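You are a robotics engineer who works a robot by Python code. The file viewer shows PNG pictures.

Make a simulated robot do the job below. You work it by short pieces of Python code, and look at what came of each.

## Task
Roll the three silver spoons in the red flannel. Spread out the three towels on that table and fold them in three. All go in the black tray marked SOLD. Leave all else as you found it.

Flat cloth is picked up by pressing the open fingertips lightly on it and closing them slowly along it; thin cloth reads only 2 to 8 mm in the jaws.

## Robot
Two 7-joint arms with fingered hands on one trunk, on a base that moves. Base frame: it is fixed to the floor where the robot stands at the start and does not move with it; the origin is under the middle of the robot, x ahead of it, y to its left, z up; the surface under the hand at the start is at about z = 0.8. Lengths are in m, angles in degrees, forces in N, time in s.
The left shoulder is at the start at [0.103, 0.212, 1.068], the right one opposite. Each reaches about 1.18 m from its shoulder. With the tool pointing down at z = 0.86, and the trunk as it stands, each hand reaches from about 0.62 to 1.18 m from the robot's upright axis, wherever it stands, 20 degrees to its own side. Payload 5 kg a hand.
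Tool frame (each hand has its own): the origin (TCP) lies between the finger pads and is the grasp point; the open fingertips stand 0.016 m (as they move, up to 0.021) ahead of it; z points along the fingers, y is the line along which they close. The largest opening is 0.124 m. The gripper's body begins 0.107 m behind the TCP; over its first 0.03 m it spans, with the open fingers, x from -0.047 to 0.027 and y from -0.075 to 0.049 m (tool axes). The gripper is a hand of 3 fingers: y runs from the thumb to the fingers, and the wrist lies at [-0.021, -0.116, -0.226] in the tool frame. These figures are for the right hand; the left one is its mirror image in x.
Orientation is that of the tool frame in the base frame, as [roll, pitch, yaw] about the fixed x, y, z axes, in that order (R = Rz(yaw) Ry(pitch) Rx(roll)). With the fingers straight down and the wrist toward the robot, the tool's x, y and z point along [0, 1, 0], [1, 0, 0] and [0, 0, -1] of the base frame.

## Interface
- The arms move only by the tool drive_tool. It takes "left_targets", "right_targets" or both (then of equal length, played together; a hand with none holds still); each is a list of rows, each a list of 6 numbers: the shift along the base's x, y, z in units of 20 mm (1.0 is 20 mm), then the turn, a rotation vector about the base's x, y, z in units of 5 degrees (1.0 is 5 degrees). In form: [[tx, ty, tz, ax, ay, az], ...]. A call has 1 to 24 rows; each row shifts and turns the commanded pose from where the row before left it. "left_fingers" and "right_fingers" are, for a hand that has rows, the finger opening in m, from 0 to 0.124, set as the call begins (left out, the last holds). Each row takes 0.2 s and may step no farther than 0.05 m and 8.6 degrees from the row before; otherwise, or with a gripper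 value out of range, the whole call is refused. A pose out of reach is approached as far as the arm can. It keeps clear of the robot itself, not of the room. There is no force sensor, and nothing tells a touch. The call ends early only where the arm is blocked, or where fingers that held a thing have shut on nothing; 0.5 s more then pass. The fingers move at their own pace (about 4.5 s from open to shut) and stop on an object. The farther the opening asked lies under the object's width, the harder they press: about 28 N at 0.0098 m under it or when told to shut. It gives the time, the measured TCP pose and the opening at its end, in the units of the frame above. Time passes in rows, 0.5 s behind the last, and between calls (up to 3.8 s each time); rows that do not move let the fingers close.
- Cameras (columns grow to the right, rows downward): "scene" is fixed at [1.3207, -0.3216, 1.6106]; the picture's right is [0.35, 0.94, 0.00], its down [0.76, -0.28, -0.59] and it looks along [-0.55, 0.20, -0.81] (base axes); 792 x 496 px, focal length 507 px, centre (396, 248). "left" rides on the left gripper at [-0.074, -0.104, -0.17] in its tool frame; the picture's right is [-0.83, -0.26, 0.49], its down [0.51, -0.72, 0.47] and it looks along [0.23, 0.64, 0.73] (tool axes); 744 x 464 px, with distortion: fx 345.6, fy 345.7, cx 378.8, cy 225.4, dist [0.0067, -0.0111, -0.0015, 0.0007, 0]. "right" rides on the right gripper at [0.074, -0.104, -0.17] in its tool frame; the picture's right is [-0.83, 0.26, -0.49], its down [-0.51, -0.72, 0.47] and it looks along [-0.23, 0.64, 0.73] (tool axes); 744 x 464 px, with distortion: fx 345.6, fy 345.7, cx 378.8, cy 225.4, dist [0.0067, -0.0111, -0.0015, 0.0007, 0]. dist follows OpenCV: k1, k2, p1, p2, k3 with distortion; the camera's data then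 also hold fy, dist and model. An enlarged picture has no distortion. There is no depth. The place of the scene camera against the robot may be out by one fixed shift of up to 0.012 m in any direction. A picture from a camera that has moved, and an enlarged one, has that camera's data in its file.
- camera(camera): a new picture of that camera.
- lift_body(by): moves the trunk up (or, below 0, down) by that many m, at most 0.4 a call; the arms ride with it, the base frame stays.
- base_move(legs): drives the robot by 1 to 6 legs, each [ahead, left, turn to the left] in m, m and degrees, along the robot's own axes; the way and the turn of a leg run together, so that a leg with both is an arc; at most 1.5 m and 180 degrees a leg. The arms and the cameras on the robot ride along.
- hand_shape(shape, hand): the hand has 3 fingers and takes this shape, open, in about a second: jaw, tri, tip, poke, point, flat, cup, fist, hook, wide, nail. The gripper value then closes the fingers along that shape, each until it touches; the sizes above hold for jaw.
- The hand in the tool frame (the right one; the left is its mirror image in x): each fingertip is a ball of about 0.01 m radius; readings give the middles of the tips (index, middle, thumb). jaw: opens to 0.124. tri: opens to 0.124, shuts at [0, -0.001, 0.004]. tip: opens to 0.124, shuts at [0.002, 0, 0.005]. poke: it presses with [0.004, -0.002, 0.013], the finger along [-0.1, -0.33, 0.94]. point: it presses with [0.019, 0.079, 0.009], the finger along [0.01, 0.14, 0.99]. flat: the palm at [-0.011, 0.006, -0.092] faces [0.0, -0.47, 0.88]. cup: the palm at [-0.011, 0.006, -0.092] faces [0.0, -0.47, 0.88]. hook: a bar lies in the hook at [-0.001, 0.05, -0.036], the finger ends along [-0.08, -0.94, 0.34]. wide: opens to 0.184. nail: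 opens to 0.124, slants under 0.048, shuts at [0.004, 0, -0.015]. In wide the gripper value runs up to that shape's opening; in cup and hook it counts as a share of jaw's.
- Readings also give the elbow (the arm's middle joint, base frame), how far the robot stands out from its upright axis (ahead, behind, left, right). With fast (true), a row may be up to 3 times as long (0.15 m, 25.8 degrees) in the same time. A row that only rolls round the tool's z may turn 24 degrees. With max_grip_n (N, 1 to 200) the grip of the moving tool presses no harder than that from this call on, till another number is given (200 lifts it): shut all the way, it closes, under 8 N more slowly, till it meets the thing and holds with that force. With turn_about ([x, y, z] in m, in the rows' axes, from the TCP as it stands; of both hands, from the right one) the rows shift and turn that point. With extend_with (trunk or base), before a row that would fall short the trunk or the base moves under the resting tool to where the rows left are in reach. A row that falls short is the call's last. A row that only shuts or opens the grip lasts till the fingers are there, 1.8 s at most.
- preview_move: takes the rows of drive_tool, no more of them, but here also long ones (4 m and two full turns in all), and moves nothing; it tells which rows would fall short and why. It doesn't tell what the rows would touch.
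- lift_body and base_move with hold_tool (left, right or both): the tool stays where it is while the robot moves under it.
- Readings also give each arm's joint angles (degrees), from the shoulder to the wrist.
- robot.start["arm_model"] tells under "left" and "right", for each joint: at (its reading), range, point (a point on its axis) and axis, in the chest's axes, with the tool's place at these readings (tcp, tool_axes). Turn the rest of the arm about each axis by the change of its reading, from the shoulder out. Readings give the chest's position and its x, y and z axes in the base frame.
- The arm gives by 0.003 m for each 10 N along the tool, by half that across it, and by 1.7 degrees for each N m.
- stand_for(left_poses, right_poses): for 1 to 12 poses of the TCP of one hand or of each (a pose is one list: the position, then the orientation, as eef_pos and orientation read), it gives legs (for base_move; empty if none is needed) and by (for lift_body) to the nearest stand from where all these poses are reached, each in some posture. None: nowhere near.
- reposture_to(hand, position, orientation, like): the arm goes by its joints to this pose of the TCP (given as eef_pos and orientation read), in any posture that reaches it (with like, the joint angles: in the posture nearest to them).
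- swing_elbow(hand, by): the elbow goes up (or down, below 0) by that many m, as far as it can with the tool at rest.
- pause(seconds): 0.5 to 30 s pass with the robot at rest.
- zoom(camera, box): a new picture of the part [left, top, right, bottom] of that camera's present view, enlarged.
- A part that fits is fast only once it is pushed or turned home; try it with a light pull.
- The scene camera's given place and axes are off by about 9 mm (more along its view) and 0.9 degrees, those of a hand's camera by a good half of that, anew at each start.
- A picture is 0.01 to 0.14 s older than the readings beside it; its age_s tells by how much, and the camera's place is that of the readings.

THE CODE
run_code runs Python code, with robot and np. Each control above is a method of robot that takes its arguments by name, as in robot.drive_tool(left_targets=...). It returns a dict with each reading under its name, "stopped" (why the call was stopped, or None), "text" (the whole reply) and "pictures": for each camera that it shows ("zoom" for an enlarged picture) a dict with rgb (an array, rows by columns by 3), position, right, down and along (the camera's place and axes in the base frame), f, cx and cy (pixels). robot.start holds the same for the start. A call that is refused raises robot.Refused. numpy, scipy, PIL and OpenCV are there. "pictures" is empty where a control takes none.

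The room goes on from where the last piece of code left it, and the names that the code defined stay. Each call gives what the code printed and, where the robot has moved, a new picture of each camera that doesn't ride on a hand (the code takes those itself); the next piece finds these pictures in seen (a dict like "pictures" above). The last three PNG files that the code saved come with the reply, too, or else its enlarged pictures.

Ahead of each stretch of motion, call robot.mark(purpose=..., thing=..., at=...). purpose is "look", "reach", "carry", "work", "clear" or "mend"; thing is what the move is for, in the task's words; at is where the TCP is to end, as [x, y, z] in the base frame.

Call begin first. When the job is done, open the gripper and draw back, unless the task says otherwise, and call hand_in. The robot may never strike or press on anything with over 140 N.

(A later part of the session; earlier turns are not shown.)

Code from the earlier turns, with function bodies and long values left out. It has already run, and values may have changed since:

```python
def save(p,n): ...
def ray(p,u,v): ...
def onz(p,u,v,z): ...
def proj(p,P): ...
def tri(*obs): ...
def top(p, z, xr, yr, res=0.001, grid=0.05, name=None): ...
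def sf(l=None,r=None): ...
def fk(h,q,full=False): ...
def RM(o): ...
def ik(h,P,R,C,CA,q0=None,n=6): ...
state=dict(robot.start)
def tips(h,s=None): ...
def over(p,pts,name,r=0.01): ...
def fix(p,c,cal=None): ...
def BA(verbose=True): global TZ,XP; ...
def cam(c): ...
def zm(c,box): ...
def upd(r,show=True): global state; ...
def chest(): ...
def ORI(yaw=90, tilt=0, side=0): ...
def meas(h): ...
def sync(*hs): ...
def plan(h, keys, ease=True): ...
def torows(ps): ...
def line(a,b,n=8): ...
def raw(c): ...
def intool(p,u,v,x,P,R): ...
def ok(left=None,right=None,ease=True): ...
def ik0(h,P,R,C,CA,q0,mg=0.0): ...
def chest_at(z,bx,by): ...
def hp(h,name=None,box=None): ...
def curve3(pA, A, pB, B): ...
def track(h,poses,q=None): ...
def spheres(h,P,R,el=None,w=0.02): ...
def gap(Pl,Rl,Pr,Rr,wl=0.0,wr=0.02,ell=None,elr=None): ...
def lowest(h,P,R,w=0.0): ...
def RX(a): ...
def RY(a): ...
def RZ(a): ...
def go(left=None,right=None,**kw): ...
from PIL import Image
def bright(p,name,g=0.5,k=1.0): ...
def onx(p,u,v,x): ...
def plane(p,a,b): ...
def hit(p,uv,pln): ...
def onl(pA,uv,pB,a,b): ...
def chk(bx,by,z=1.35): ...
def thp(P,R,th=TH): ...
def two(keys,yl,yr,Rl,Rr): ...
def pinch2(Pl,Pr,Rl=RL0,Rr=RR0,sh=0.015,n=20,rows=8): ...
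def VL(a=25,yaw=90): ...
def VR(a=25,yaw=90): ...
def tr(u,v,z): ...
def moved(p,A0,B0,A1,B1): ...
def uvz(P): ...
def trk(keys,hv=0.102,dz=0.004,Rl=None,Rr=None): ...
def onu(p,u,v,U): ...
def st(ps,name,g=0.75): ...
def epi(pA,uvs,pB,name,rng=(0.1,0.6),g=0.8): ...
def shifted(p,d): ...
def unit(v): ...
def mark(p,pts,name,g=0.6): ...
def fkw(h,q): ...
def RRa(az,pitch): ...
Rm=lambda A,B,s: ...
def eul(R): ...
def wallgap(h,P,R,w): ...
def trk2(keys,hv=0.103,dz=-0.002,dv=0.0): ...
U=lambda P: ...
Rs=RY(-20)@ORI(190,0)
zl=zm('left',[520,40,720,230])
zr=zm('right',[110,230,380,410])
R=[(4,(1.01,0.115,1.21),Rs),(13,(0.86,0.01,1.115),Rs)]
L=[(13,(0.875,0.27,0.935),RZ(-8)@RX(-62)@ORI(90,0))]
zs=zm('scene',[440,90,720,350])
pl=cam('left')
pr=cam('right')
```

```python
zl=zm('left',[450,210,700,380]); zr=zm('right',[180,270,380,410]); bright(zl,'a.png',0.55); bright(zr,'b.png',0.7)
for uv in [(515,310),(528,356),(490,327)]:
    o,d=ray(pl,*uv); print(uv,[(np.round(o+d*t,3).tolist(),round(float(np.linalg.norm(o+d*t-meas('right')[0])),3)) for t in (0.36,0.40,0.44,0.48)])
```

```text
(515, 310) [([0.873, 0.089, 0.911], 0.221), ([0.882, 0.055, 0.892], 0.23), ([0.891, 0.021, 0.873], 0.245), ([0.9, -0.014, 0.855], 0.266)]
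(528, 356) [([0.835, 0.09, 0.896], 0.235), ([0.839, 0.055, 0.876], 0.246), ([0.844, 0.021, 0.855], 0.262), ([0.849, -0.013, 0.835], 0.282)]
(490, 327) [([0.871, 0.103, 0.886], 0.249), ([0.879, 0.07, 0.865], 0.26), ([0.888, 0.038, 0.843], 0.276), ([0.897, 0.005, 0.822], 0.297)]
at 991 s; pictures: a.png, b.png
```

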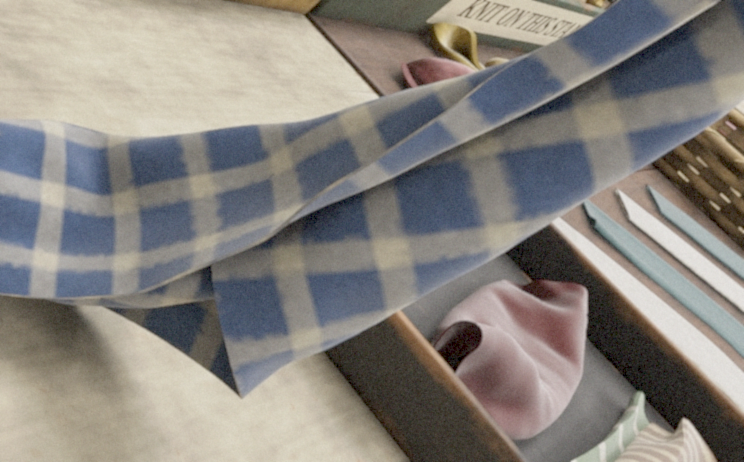

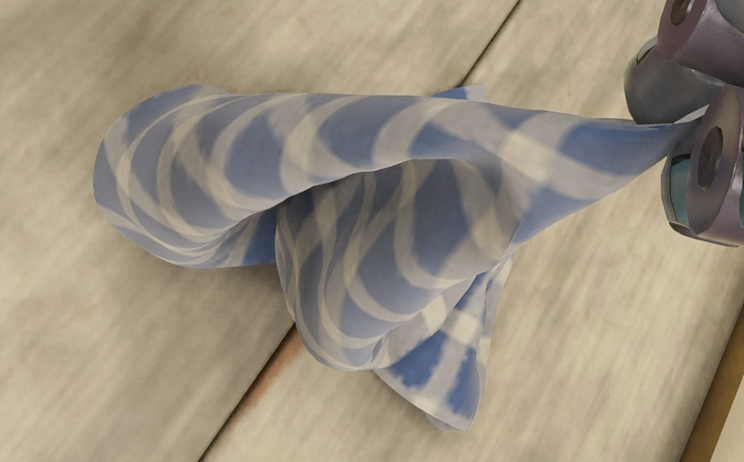

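```python
for yaw,px,ry in [(260,15,-10),(275,20,-10),(275,20,-25),(285,20,0),(290,20,-20)]:
    Rn=RY(ry)@RX(px)@ORI(yaw,0)
    R=[(14,(0.83,0.08,1.125),Rn)]
    print(yaw,px,ry,ok(right=R)); track('right',[plan('right',R)[i] for i in (7,14)])
    for az in (-110,-135):
        Rl=RZ(az+90)@RX(-62)@ORI(90,0); Pd=np.array((0.85,0.11,0.925))
        if yaw==260: track('left',[(Pd,Rl)])
        print('  gap',az,gap(Pd,Rl,R[0][1],Rn,0.03,0))
```

```text
260 15 -10 True
right [0.845 0.046 1.12 ] 0.0 [ 98  30 -79  92 111 -74 -84] [ 0.63 -0.42  1.3 ]
right [0.83  0.08  1.125] 0.0 [ 100   20  -80   82  117  -94 -113] [ 0.66 -0.34  1.31]
left [0.85  0.11  0.925] 0.0 [ 58  50 -63  89 130 -35  -6] [0.44 0.56 1.12]
  gap -110 0.134
left [0.85  0.11  0.925] 0.0 [ 66  40 -64  70 134 -67 -20] [0.51 0.5  1.11]
  gap -135 0.145
275 20 -10 True
right [0.845 0.046 1.12 ] 0.0 [ 98  30 -79  92 112 -76 -92] [ 0.63 -0.42  1.3 ]
right [0.83  0.08  1.125] 0.0 [ 100   20  -80   82  115  -98 -127] [ 0.66 -0.34  1.31]
  gap -110 0.136
  gap -135 0.148
275 20 -25 True
right [0.845 0.046 1.12 ] 0.0 [101  31 -82  97 105 -72 -89] [ 0.63 -0.43  1.32]
right [0.83  0.08  1.125] 0.0 [ 103   24  -84   94  105  -87 -125] [ 0.65 -0.37  1.34]
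  gap -110 0.135
  gap -135 0.147
285 20 0 True
right [0.845 0.046 1.12 ] 0.0 [ 97  29 -78  88 116 -81 -98] [ 0.63 -0.41  1.29]
right [0.83  0.08  1.125] 0.0 [  99   15  -80   74  118 -107 -136] [ 0.67 -0.3   1.31]
  gap -110 0.138
  gap -135 0.15
290 20 -20 True
right [0.845 0.046 1.12 ] 0.0 [101  29 -82  95 107 -77 -96] [ 0.63 -0.41  1.32]
right [0.83  0.08  1.125] 0.0 [ 105   20  -86   91  105  -95 -136] [ 0.66 -0.34  1.35]
  gap -110 0.137
  gap -135 0.151
at 991 s; pictures: scene
```

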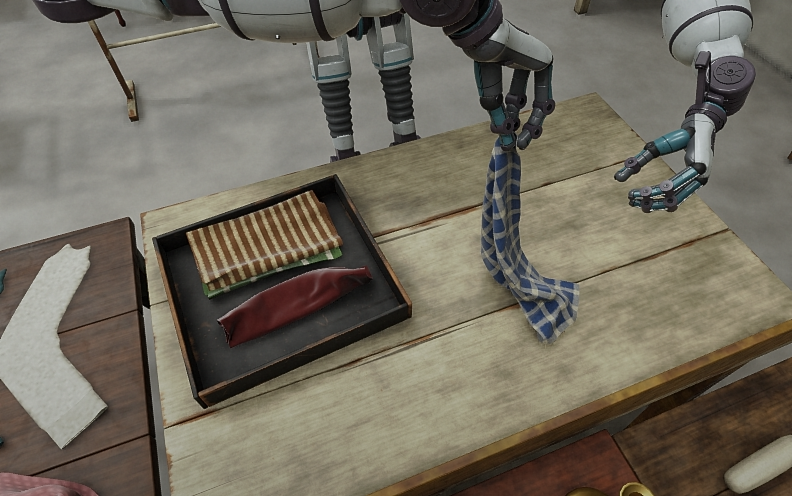

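```python
def camgap(h,P,R,q0=None):
    C,CA=chest(); e,q=ik0(h,np.array(P),R,C,CA,q0 if q0 is not None else state[h+'_joint angles'],mg=1)
    el=C+CA@fk(h,q,True)[2][3]; m=np.array([1 if h=='right' else -1,1,1])
    W=np.array(P)+R@(m*np.array([-0.021,-0.116,-0.226])); best=9
    for c in [(0.074,-0.104,-0.17),(0.08,-0.125,-0.20)]:
        c=np.array(P)+R@(m*np.array(c)); t=np.clip((c-W)@(el-W)/((el-W)@(el-W)),0,1); d=np.linalg.norm(c-W-t*(el-W)); best=min(best,d)
    return round(float(best),3),int(q[5])
print('now',camgap('right',*meas('right')))
print('ref',camgap('right',(0.899,0.071,1.251),RY(-8)@ORI(170,0),[88,20,-49,91,78,-86,-22]))
for yaw,px,ry in [(260,15,-25),(275,20,-25),(275,20,-35),(275,10,-30),(285,25,-30)]:
    Rn=RY(ry)@RX(px)@ORI(yaw,0); p=plan('right',[(14,(0.83,0.08,1.125),Rn)])
    print(yaw,px,ry,[camgap('right',*p[i]) for i in (4,7,10,14)])
```

```text
now (0.08, -55)
ref (0.083, -85)
260 15 -25 [(0.063, -61), (0.051, -69), (0.055, -77), (0.067, -83)]
275 20 -25 [(0.06, -62), (0.053, -72), (0.066, -80), (0.083, -86)]
275 20 -35 [(0.062, -61), (0.055, -69), (0.066, -75), (0.082, -79)]
275 10 -30 [(0.058, -64), (0.046, -73), (0.056, -82), (0.072, -87)]
285 25 -30 [(0.06, -62), (0.057, -71), (0.075, -78), (0.092, -83)]
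at 991 s; pictures: none, as the robot has not moved
```

```python
def lean(az,a): return RZ(az)@RY(-a)@RZ(-az)
def rollpath(keys):  # (row,P,yaw,az,a)
    return [(n,P,lean(az,a)@ORI(y,0)) for n,P,y,az,a in keys]
R=rollpath([(4,(0.852,0.03,1.118),205,45,42),(8,(0.845,0.05,1.12),232,55,52),(12,(0.836,0.07,1.123),258,55,48),(16,(0.83,0.08,1.125),282,55,38)])
p=plan('right',R); print([camgap('right',*p[i]) for i in range(0,17,2)]); print(ok(right=R))
```

```text
[(0.08, -55), (0.082, -46), (0.084, -45), (0.084, -50), (0.088, -57), (0.09, -62), (0.089, -69), (0.09, -77), (0.092, -84)]
True
at 991 s; pictures: scene
```

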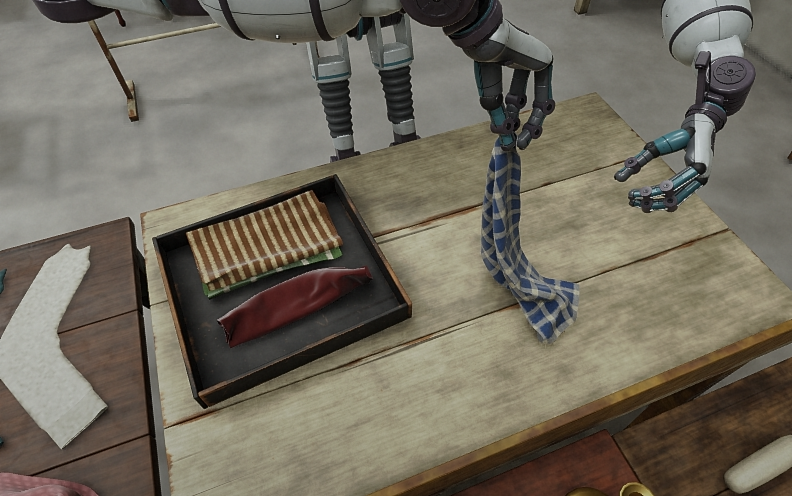

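```python
R=rollpath([(4,(0.852,0.03,1.118),205,45,42),(8,(0.838,0.055,1.12),232,55,52),(12,(0.82,0.08,1.12),258,55,48),(17,(0.795,0.10,1.118),282,55,38)])
robot.mark(purpose='work',thing='blue towel',at=[0.795,0.10,1.118])
L=[(17,(0.90,0.30,0.935),RZ(-25)@RX(-62)@ORI(90,0))]
if ok(left=L,right=R): r=go(left=L,right=R)
```

```text
t 995.8 stopped None
  left [0.8999, 0.3002, 0.9343] [-179.6, 62.0, 65.6] w 0.0286 q [61, 50, -56, 64, 138, -64, -21] el [0.45, 0.56, 1.13]
  right [0.7942, 0.0995, 1.1194] [-150.4, 24.9, -71.5] w 0.0 q [97, 26, -79, 100, 105, -83, -128] el [0.64, -0.39, 1.29]
   err left [-0.1  0.2 -0.7] [0.1 0.2 0.2] tips [[0.918, 0.283, 0.9397], [0.9242, 0.2921, 0.9178], [0.8752, 0.3081, 0.9327]]
   err right [-0.8 -0.5  1.4] [ 0.   0.1 -0.1] tips [[0.7967, 0.0944, 1.1131], [0.7846, 0.1153, 1.1191], [0.8013, 0.108, 1.1229]]
at 996 s; pictures: scene
```

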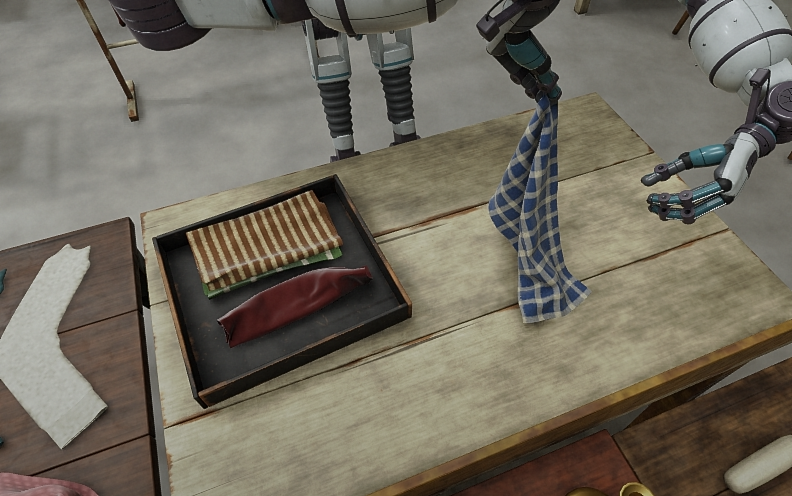

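```python
zs=zm('scene',[470,70,720,350]); pl=cam('left'); pr=cam('right'); bright(zs,'a.png',0.8); bright(pl,'b.png',0.7); bright(pr,'c.png',0.8)
```

```text
at 997 s; pictures: a.png, b.png, c.png
```

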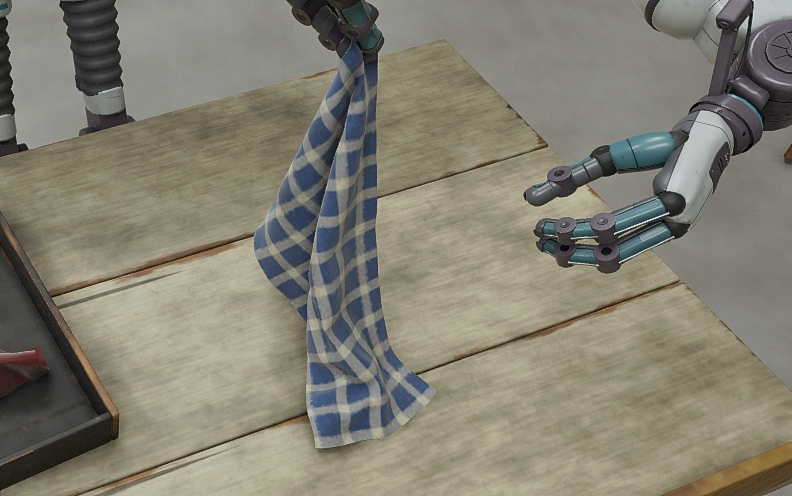

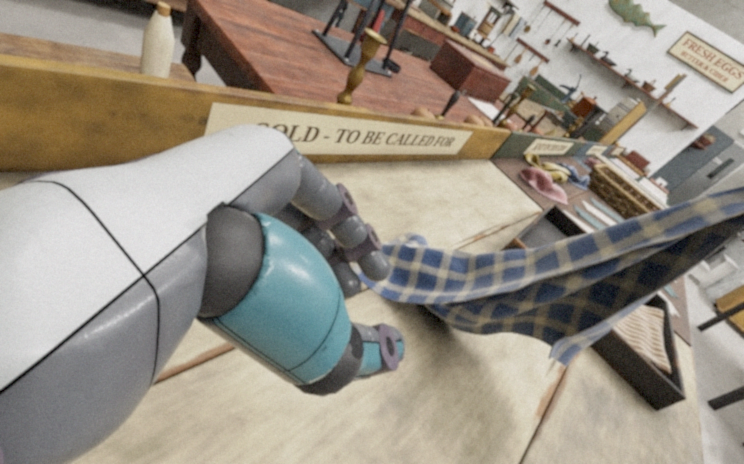

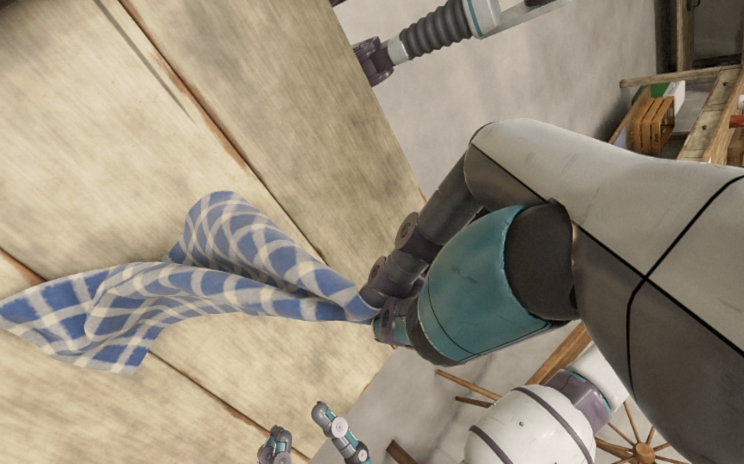

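```python
zl=zm('left',[500,270,690,400]); zr=zm('right',[150,170,390,340]); bright(zl,'a.png',0.55); bright(zr,'b.png',0.7)
PR=meas('right')[0]; print(pl['position'])
for uv in [(547,372),(549,357),(568,365),(600,325)]:
    o,d=ray(pl,*uv); print(uv,[(np.round(o+d*t,3).tolist(),round(float(np.linalg.norm(o+d*t-PR)),3)) for t in (0.34,0.38,0.42,0.46)])
```

```text
[0.85681248 0.44610099 1.07931745]
(547, 372) [([0.793, 0.158, 0.911], 0.217), ([0.786, 0.124, 0.891], 0.23), ([0.778, 0.09, 0.871], 0.249), ([0.771, 0.056, 0.851], 0.273)]
(549, 357) [([0.801, 0.152, 0.918], 0.208), ([0.794, 0.117, 0.899], 0.221), ([0.788, 0.083, 0.88], 0.24), ([0.781, 0.048, 0.861], 0.263)]
(568, 365) [([0.789, 0.151, 0.926], 0.2), ([0.781, 0.116, 0.908], 0.213), ([0.773, 0.081, 0.89], 0.232), ([0.765, 0.046, 0.872], 0.255)]
(600, 325) [([0.798, 0.133, 0.962], 0.161), ([0.791, 0.096, 0.948], 0.172), ([0.784, 0.059, 0.934], 0.19), ([0.777, 0.022, 0.92], 0.214)]
at 998 s; pictures: a.png, b.png
```

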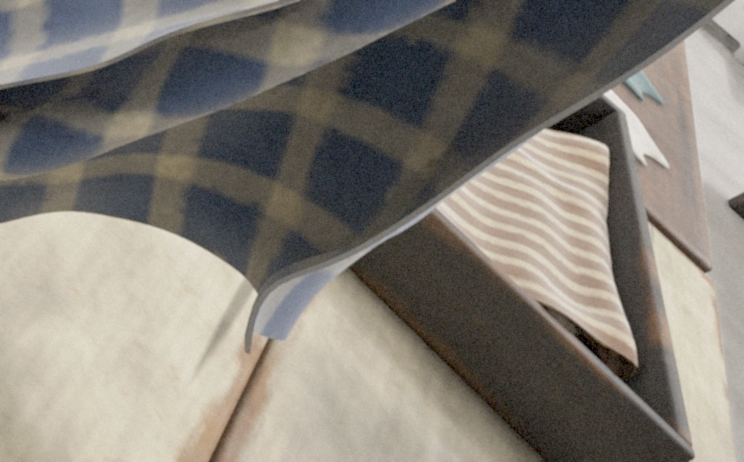

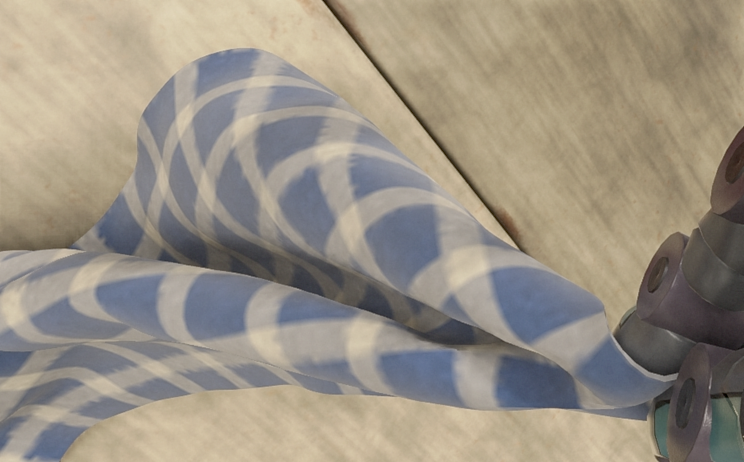

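```python
zl_a=zl; Rg=RZ(-12)@RX(-66)@ORI(90,0); P0=np.array((0.806,0.205,0.935))
def predict(h,P,R,X):
    s_=np.array([1,1,1]); c=np.array([-0.074,-0.104,-0.17]) if h=='left' else np.array([0.074,-0.104,-0.17])
    ax=(np.array([[-0.83,-0.26,0.49],[0.51,-0.72,0.47],[0.23,0.64,0.73]]) if h=='left' else np.array([[-0.83,0.26,-0.49],[-0.51,-0.72,0.47],[-0.23,0.64,0.73]]))
    q=ax@(R.T@(np.array(X)-P)-c); return (378.8+345.6*q[0]/q[2],225.4+345.7*q[1]/q[2])
print(predict('left',P0,Rg,(0.791,0.145,0.905)),gap(np.array((0.788,0.125,0.922)),Rg,*meas('right'),0.03,0))
robot.mark(purpose='reach',thing='blue towel corner',at=[0.788,0.125,0.922])
L=[(8,P0,Rg)]
if ok(left=L): r=go(left=L)
pl=cam('left'); zl=zm('left',[360,220,600,400]); bright(zl,'a.png',0.6); bright(pl,'b.png',0.7)
```

```text
(np.float64(415.35624694052143), np.float64(330.04523175289006)) 0.146
t 999.7 stopped None
  left [0.8057, 0.2045, 0.9343] [179.6, 65.6, 77.7] w 0.0286 q [46, 61, -54, 96, 140, -31, -12] el [0.35, 0.62, 1.14]
  right [0.794, 0.0992, 1.1196] [-150.4, 24.9, -71.6] w 0.0 q [97, 26, -79, 100, 105, -83, -128] el [0.64, -0.39, 1.29]
   err left [-0.3 -0.5 -0.7] [ 0.4 -0.2  0.1] tips [[0.8272, 0.1921, 0.9403], [0.8311, 0.201, 0.9178], [0.7799, 0.2066, 0.9327]]
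at 1000 s; pictures: scene, a.png, b.png
```

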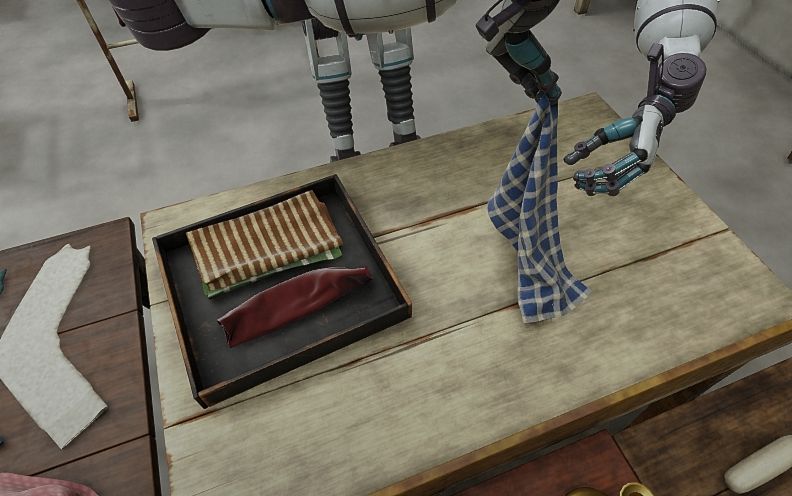

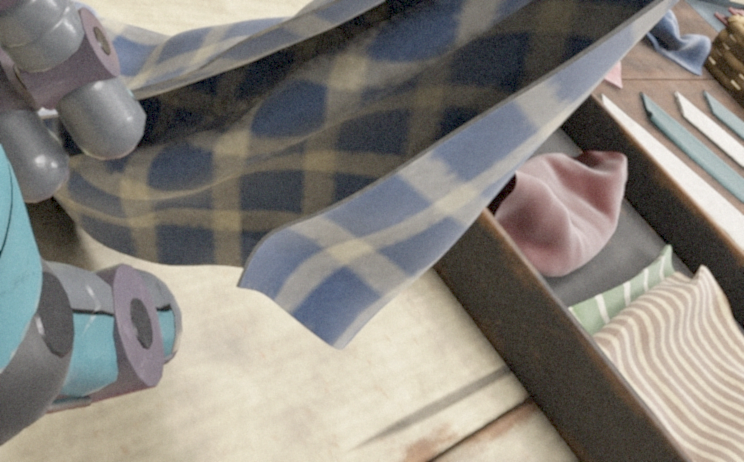

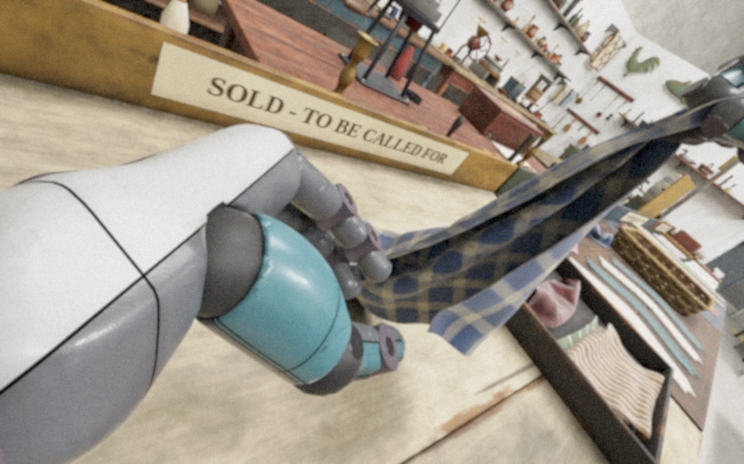

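```python
D_,e=tri((zl_a,247,351),(zl,238,286)); print('D',D_,e,np.linalg.norm(D_-PR))
print('k',tri((zl_a,264,288),(zl,266,236)))
print('fold',tri((zl_a,285,340),(zl,340,348)))
print('e',onl(zl_a,(350,250),zl,(300,222),(400,168)),onl(zl_a,(440,195),zl,(400,168),(500,106)))
print('b',onl(zl_a,(255,333),zl,(260,292),(340,348)))
```

```text
D [0.7887 0.152  0.9184] [0.0001, 0.0001] 0.207816024406204
k (array([0.7966, 0.1443, 0.929 ]), [0.0004, 0.0004])
fold (array([0.7713, 0.0877, 0.8939]), [0.0005, 0.0005])
e [0.7933 0.1399 0.949 ] [0.7919 0.1307 0.9698]
b [0.7808 0.1066 0.8988]
at 1000 s; pictures: none, as the robot has not moved
```

```python
Pg=np.array((0.7895,0.131,0.928))
L=[(4,(0.797,0.165,0.933),Rg),(7,Pg,Rg)]
if ok(left=L): r=go(left=L)
zl=zm('left',[300,210,520,390]); P,R_=meas('left'); mark(zl,{'C':P+R_@[0,0,0.004]},'a.png',0.6)
```

```text
t 1001.5 stopped None
  left [0.7896, 0.1307, 0.9271] [179.7, 65.7, 77.8] w 0.0286 q [49, 59, -60, 101, 134, -23, -6] el [0.37, 0.61, 1.13]
  right [0.7943, 0.0992, 1.1196] [-150.4, 24.9, -71.6] w 0.0 q [97, 26, -79, 100, 105, -83, -128] el [0.64, -0.39, 1.29]
   err left [ 0.1 -0.3 -0.9] [ 0.3 -0.2  0.1] tips [[0.8111, 0.1184, 0.9331], [0.8149, 0.1271, 0.9106], [0.7638, 0.1328, 0.9256]]
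at 1002 s; pictures: scene, a.png
```

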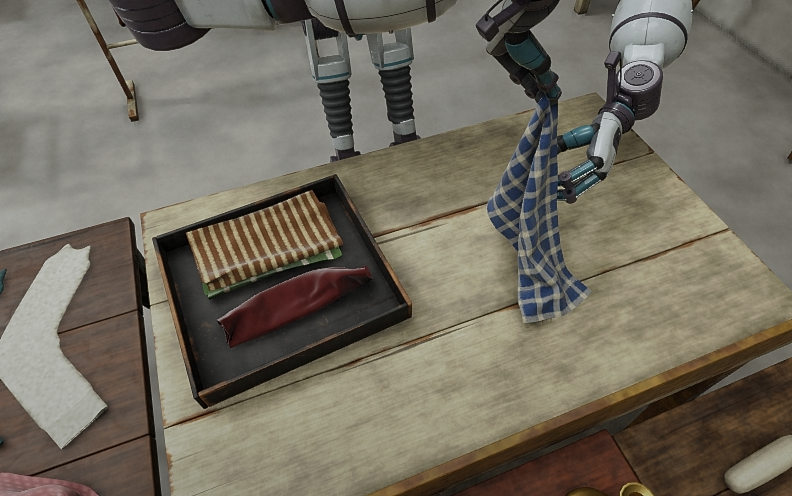

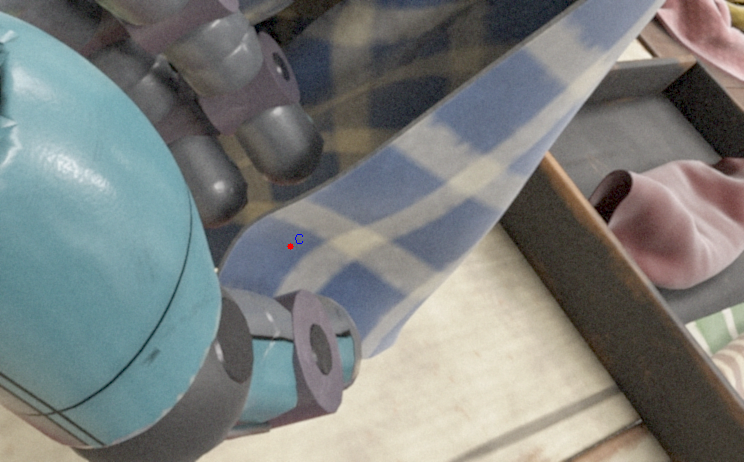

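```python
r=go(left=[(1,Pg+[0,-0.002,0],Rg),(4,None,None)],lf=0.0,max_grip_n=20)
RLb=RY(-15)@ORI(84,0); RRb=RY(-22)@ORI(98,0)
def chain(h,keys):
    # piecewise attitudes, safe for turns over 180 degrees
    return keys
R1=rollpath([(4,(0.81,0.07,1.125),255,55,47),(8,(0.83,0.05,1.135),225,55,50),(12,(0.855,0.04,1.15),192,40,36)])
L1=[(4,(0.805,0.165,0.965),Rg),(8,(0.83,0.195,1.02),Rm(Rg,RLb,0.15)),(12,(0.855,0.215,1.075),Rm(Rg,RLb,0.35))]
pl_,pr_=plan('left',L1),plan('right',R1)
print([round(float(np.linalg.norm(a[0]-b[0])),3) for a,b in zip(pl_,pr_)]); print([float(gap(a[0],a[1],b[0],b[1],0,0)) for a,b in zip(pl_,pr_)]); print([camgap('right',*pr_[i]) for i in range(0,13,3)])
print(ok(left=L1,right=R1))
zl=zm('left',[300,210,520,390]); bright(zl,'a.png',0.6)
```

```text
t 1002.8 stopped None
  left [0.7891, 0.1291, 0.927] [179.5, 65.7, 77.5] w 0.0 q [49, 58, -60, 101, 134, -23, -6] el [0.37, 0.61, 1.13]
  right [0.7942, 0.0992, 1.1196] [-150.4, 24.9, -71.6] w 0.0 q [97, 26, -79, 100, 105, -83, -128] el [0.64, -0.39, 1.29]
   err left [-0.4  0.1 -1. ] [ 0.2 -0.3 -0. ] tips [[0.7994, 0.1183, 0.9325], [0.7993, 0.1292, 0.9097], [0.7787, 0.1277, 0.9257]]
[0.192, 0.19, 0.187, 0.186, 0.186, 0.185, 0.185, 0.185, 0.185, 0.186, 0.187, 0.189, 0.19]
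[0.144, 0.145, 0.144, 0.143, 0.143, 0.142, 0.141, 0.141, 0.142, 0.142, 0.143, 0.144, 0.145]
[(0.088, -83), (0.086, -72), (0.085, -61), (0.081, -51), (0.082, -47)]
True
at 1003 s; pictures: scene, a.png
```

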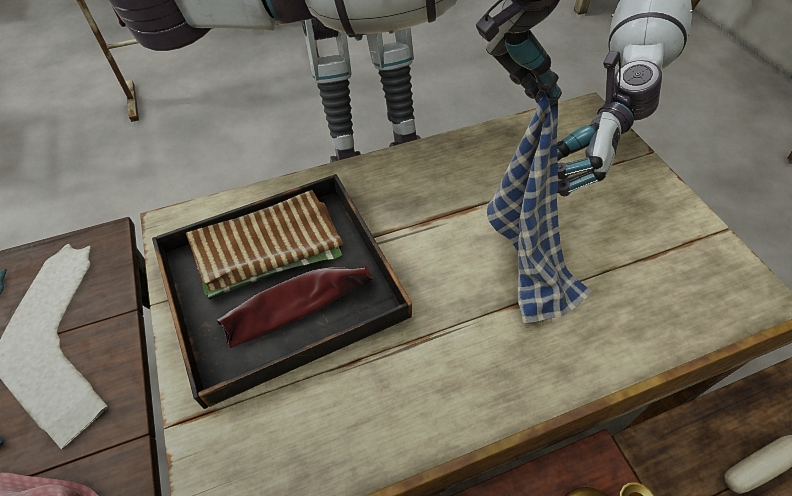

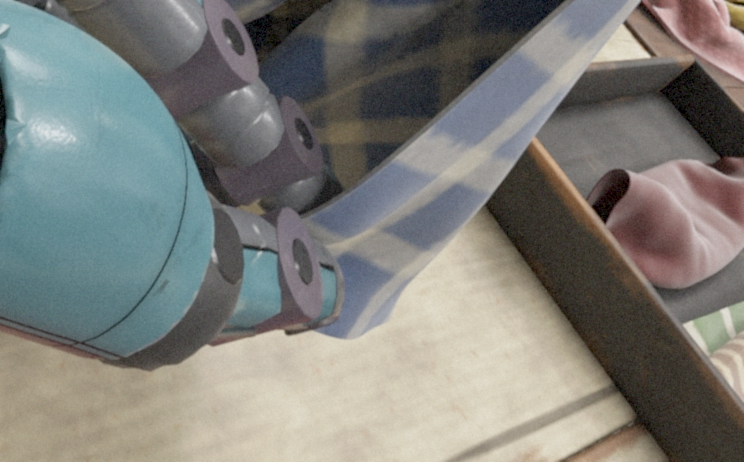

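```python
robot.mark(purpose='work',thing='blue towel',at=[0.99,0.25,1.25])
R2=rollpath([(6,(0.92,0.045,1.20),148,20,27),(13,(0.99,0.05,1.25),98,0,22)])
L2=[(6,(0.92,0.238,1.175),Rm(Rg,RLb,0.7)),(13,(0.99,0.248,1.25),RLb)]
r=go(left=L1,right=R1)
pl_,pr_=plan('left',L2),plan('right',R2)
print([round(float(np.linalg.norm(a[0]-b[0])),3) for a,b in zip(pl_,pr_)]); gs=[float(gap(a[0],a[1],b[0],b[1],0,0)) for a,b in zip(pl_,pr_)]; print(gs); print([camgap('right',*pr_[i]) for i in range(0,14,3)])
if min(gs)>0.02 and ok(left=L2,right=R2): r=go(left=L2,right=R2)
```

```text
t 1006.9 stopped None
  left [0.8547, 0.2149, 1.0752] [174.2, 42.2, 78.2] w 0.0 q [81, 69, -77, 109, 94, -28, 35] el [0.39, 0.65, 1.27]
  right [0.854, 0.0395, 1.152] [160.9, 31.4, -173.4] w 0.0 q [92, 44, -77, 107, 106, -38, -63] el [0.56, -0.52, 1.27]
   err left [-0.3 -0.1  0.2] [0.  0.  0.1] tips [[0.8616, 0.2024, 1.0779], [0.8577, 0.2229, 1.0623], [0.847, 0.212, 1.0718]]
   err right [-1.  -0.5  2. ] [ 0.2 -0.1  0.1] tips [[0.8485, 0.044, 1.1443], [0.8678, 0.0497, 1.1586], [0.8628, 0.0355, 1.1494]]
[0.19, 0.19, 0.19, 0.191, 0.192, 0.194, 0.195, 0.195, 0.196, 0.196, 0.197, 0.197, 0.198, 0.198]
[0.145, 0.144, 0.144, 0.144, 0.143, 0.142, 0.14, 0.136, 0.132, 0.131, 0.102, 0.074, 0.05, 0.032]
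[(0.09, -38), (0.099, -36), (0.105, -47), (0.105, -62), (0.105, -78)]
t 1010.7 stopped None
  left [0.9891, 0.2478, 1.2502] [165.1, -1.4, 84.3] w 0.0 q [105, 54, -78, 103, 55, -64, 48] el [0.51, 0.58, 1.35]
  right [0.9883, 0.0499, 1.2527] [158.0, 3.2, 97.2] w 0.0 q [100, 26, -75, 101, 34, -79, 63] el [0.64, -0.39, 1.32]
   err left [-0.9 -0.2  0.2] [-0.1  0.   0.1] tips [[0.9981, 0.2371, 1.2462], [0.992, 0.2619, 1.2463], [0.9849, 0.2489, 1.2447]]
   err right [-1.7 -0.1  2.7] [-0.2 -0.2 -0.2] tips [[0.9925, 0.0607, 1.2492], [0.9989, 0.0348, 1.2519], [0.9824, 0.0442, 1.2458]]
at 1011 s; pictures: scene
```

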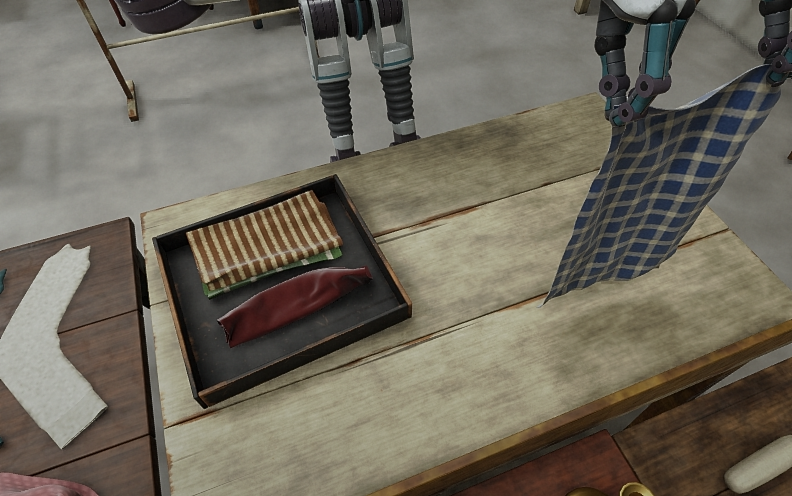

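```python
zs=zm('scene',[480,0,792,330]); pr=cam('right'); pl=cam('left'); bright(zs,'a.png',0.8); bright(pr,'b.png',0.7); bright(pl,'c.png',0.8)
```

```text
at 1012 s; pictures: a.png, b.png, c.png
```

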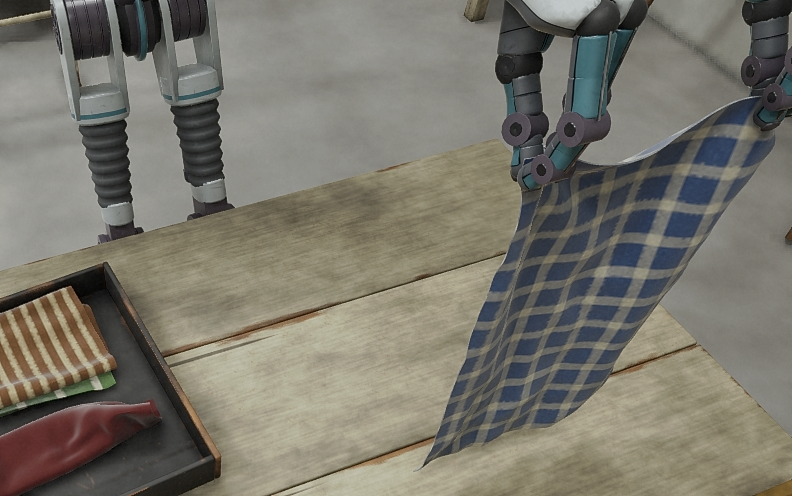

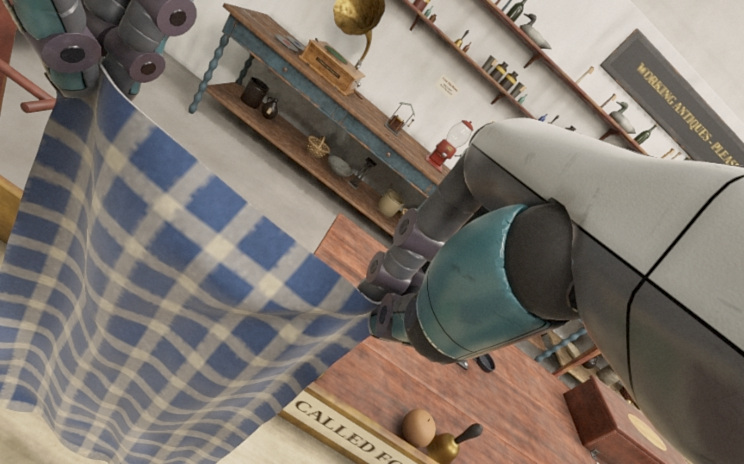

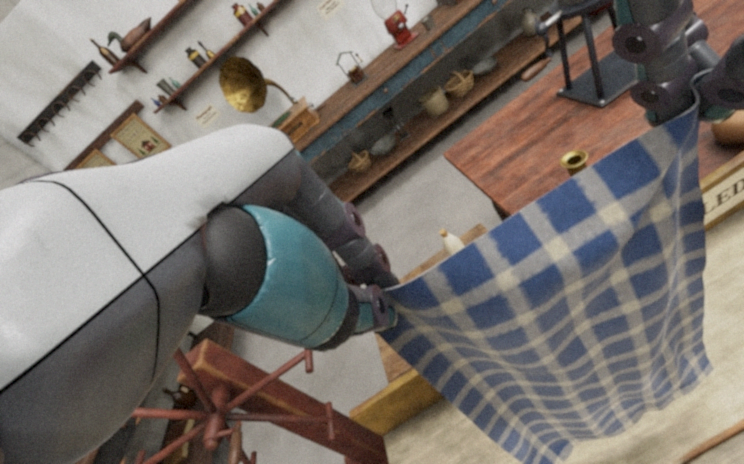

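```python
ylb,yrb=0.243,0.032
lay=[(3,0.98,1.195),(7,0.91,1.125),(14,0.75,0.968),(20,0.64,0.865),(24,0.595,0.83)]
L=[(n,(x,ylb,z),RLb) for n,x,z in lay]; R=[(n,(x,yrb+(0.005 if n==3 else 0),z),RRb) for n,x,z in lay]
track('left',[(np.array(P),R_) for n,P,R_ in L[-2:]])
robot.mark(purpose='work',thing='blue towel',at=[0.595,ylb,0.83])
if ok(left=L,right=R): r=go(left=L,right=R)
zs=zm('scene',[400,60,740,340]); bright(zs,'a.png',0.8); pl=cam('left'); pr=cam('right'); st([pl,pr],'b.png')
```

```text
left [0.64  0.243 0.865] 0.0 [ 64  73 -97 137 -11 -62  92] [0.33 0.66 1.23]
left [0.595 0.243 0.83 ] 0.0 [  59   73 -100  138  -20  -64   96] [0.32 0.66 1.21]
t 1017.9 stopped None
  left [0.5944, 0.243, 0.8294] [165.0, -1.7, 84.4] w 0.0 q [57, 72, -98, 138, -20, -64, 96] el [0.32, 0.66, 1.21]
  right [0.5942, 0.031, 0.8328] [158.0, 3.2, 97.3] w 0.0 q [61, 32, -106, 131, -22, -97, 94] el [0.5, -0.44, 1.05]
   err left [-0.6  0.  -0.6] [ 0.1 -0.1  0.2] tips [[0.6034, 0.2324, 0.8254], [0.5972, 0.2571, 0.8256], [0.5899, 0.2427, 0.8236]]
   err right [-0.8 -1.   2.8] [-0.2 -0.2 -0.1] tips [[0.5984, 0.0418, 0.8293], [0.6049, 0.016, 0.832], [0.5883, 0.0253, 0.8259]]
at 1018 s; pictures: scene, a.png, b.png
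```

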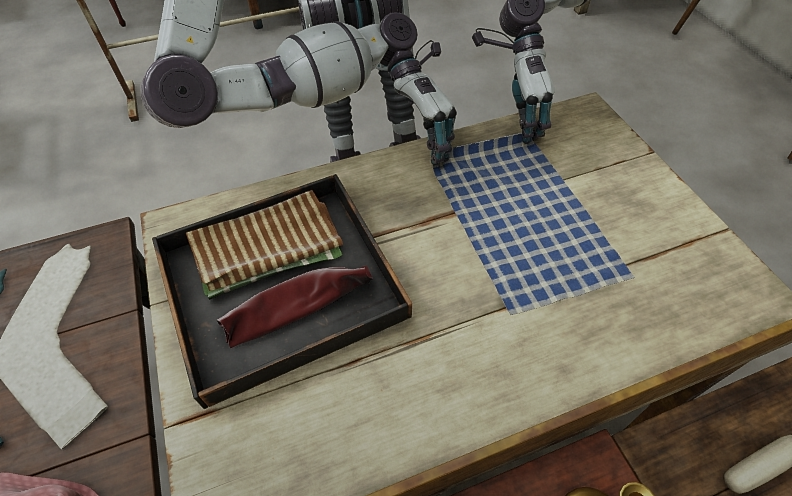

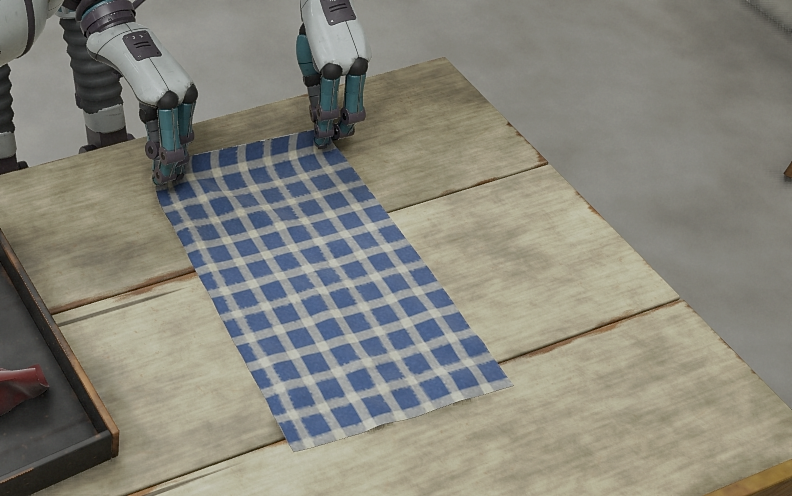

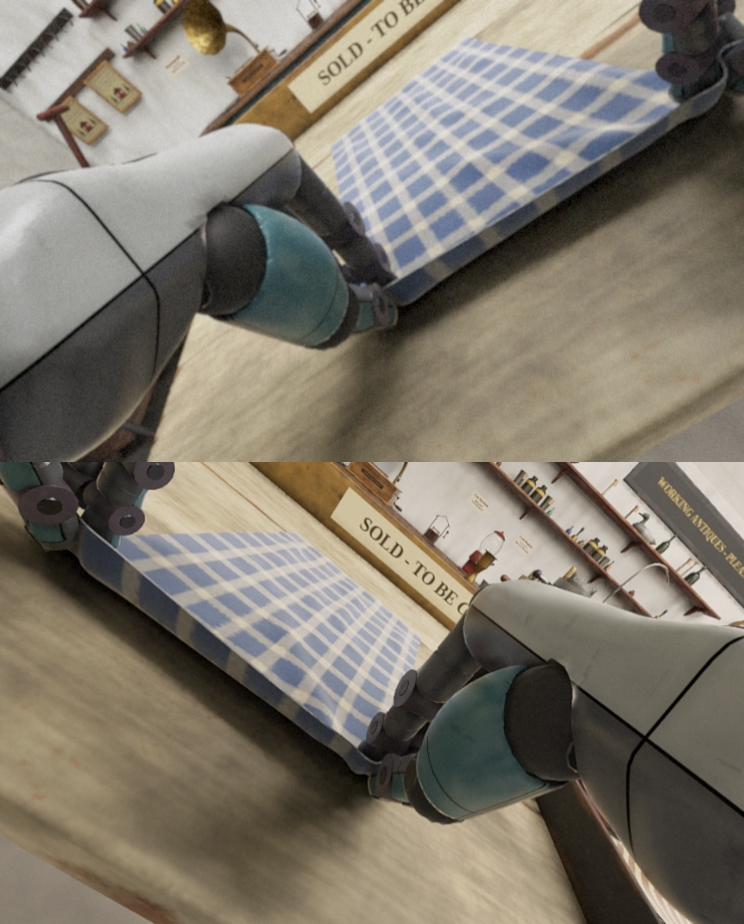

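```python
robot.mark(purpose='clear',thing='blue towel',at=[0.66,0.26,0.92])
RLc=RY(-10)@ORI(84,0)
L=[(2,(0.588,0.246,0.829),RLb),(6,(0.562,0.283,0.838),RLc),(12,(0.64,0.275,0.915),RY(-6)@ORI(83,0))]
R=[(2,(0.588,0.029,0.829),RRb),(6,(0.56,-0.008,0.838),RRb),(12,(0.64,-0.01,0.915),RY(-16)@ORI(98,0))]
if ok(left=L,right=R): r=go(left=L,right=R,lf=0.055,rf=0.055)
zs=zm('scene',[400,60,740,340]); bright(zs,'a.png',0.8); top(zs,0.804,(0.5,1.05),(-0.08,0.36),0.0008,name='b.png')
```

```text
t 1020.8 stopped None
  left [0.6398, 0.2751, 0.9148] [174.0, -0.9, 83.3] w 0.0541 q [70, 79, -91, 140, 13, -58, 78] el [0.31, 0.68, 1.27]
  right [0.6392, -0.0106, 0.9172] [164.0, 2.4, 97.7] w 0.0552 q [70, 40, -98, 138, -3, -94, 89] el [0.52, -0.49, 1.12]
   err left [-0.2  0.1 -0.2] [ 0.2 -0.1  0.3] tips [[0.6755, 0.2629, 0.9136], [0.6784, 0.2864, 0.9144], [0.6025, 0.2799, 0.9082]]
   err right [-0.8 -0.6  2.2] [-0.2 -0.2  0. ] tips [[0.6743, 0.0041, 0.9225], [0.6776, -0.0214, 0.9237], [0.6028, -0.0161, 0.9025]]
at 1021 s; pictures: scene, a.png, b.png
```

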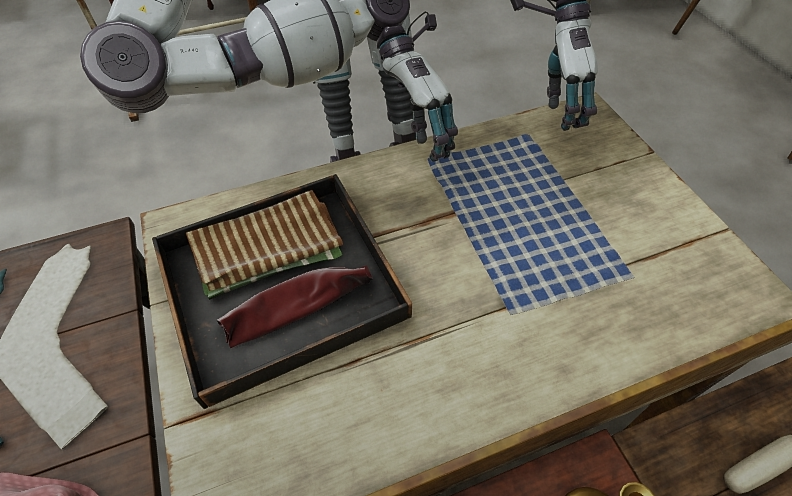

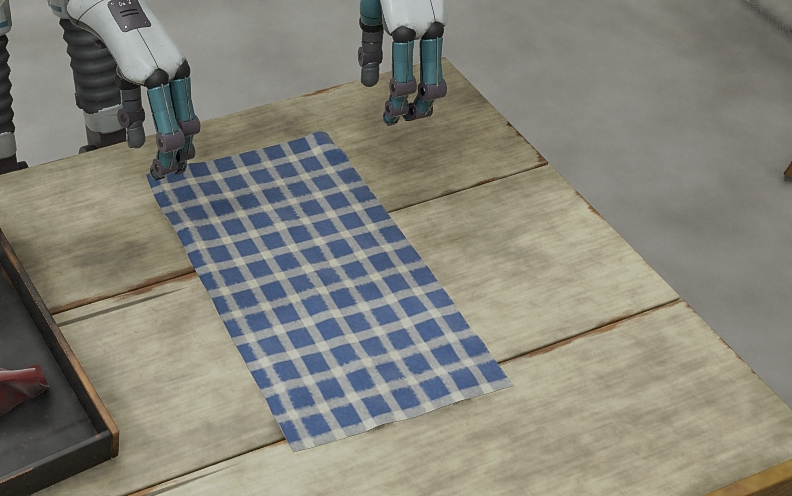

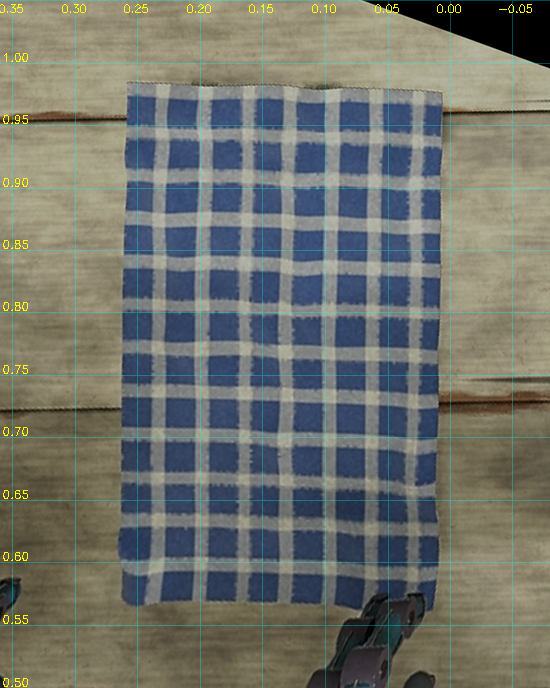

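```python
z2=zm('scene',[505,120,555,160]); bright(z2,'c.png',0.7)
RLp=ORI(82,0.3); RRp=ORI(98,-0.2)
Plp=np.array((0.984-0.127,0.236,0.8146)); Prp=np.array((0.978-0.127+0.001,0.032,0.8166))
robot.mark(purpose='reach',thing='blue towel',at=Plp.round(3).tolist())
L=[(7,(0.80,0.245,0.885),RLp),(11,Plp+[0,0,0.028],RLp)]; R=[(7,(0.795,0.02,0.885),RY(-4)@RRp),(11,Prp+[0,0,0.026],RRp)]
if ok(left=L,right=R): r=go(left=L,right=R)
pl=cam('left'); pr=cam('right'); zs=zm('scene',[400,100,700,340]); bright(zs,'b.png',0.8)
a=top(pl,0.804,(0.72,1.02),(0.10,0.34),0.0005); b=top(pr,0.804,(0.72,1.02),(-0.08,0.16),0.0005); Image.fromarray(np.hstack([a,b])).save('a.png')
```

```text
t 1023.4 stopped None
  left [0.8573, 0.2361, 0.8424] [-179.9, -0.1, 82.3] w 0.0541 q [79, 56, -91, 106, 35, -51, 63] el [0.47, 0.59, 1.21]
  right [0.8517, 0.0314, 0.8447] [179.7, 0.1, 97.9] w 0.0552 q [77, 30, -89, 102, 27, -70, 75] el [0.58, -0.41, 1.14]
   err left [ 0.3  0.1 -0.2] [ 0.1 -0.2  0.3] tips [[0.8925, 0.2233, 0.8374], [0.8959, 0.2467, 0.8379], [0.8196, 0.2415, 0.8399]]
   err right [-0.3 -0.6  2.1] [-0.1 -0.1 -0.1] tips [[0.887, 0.046, 0.8403], [0.8904, 0.0205, 0.8404], [0.8127, 0.026, 0.8405]]
at 1023 s; pictures: scene, c.png, b.png, a.png
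```

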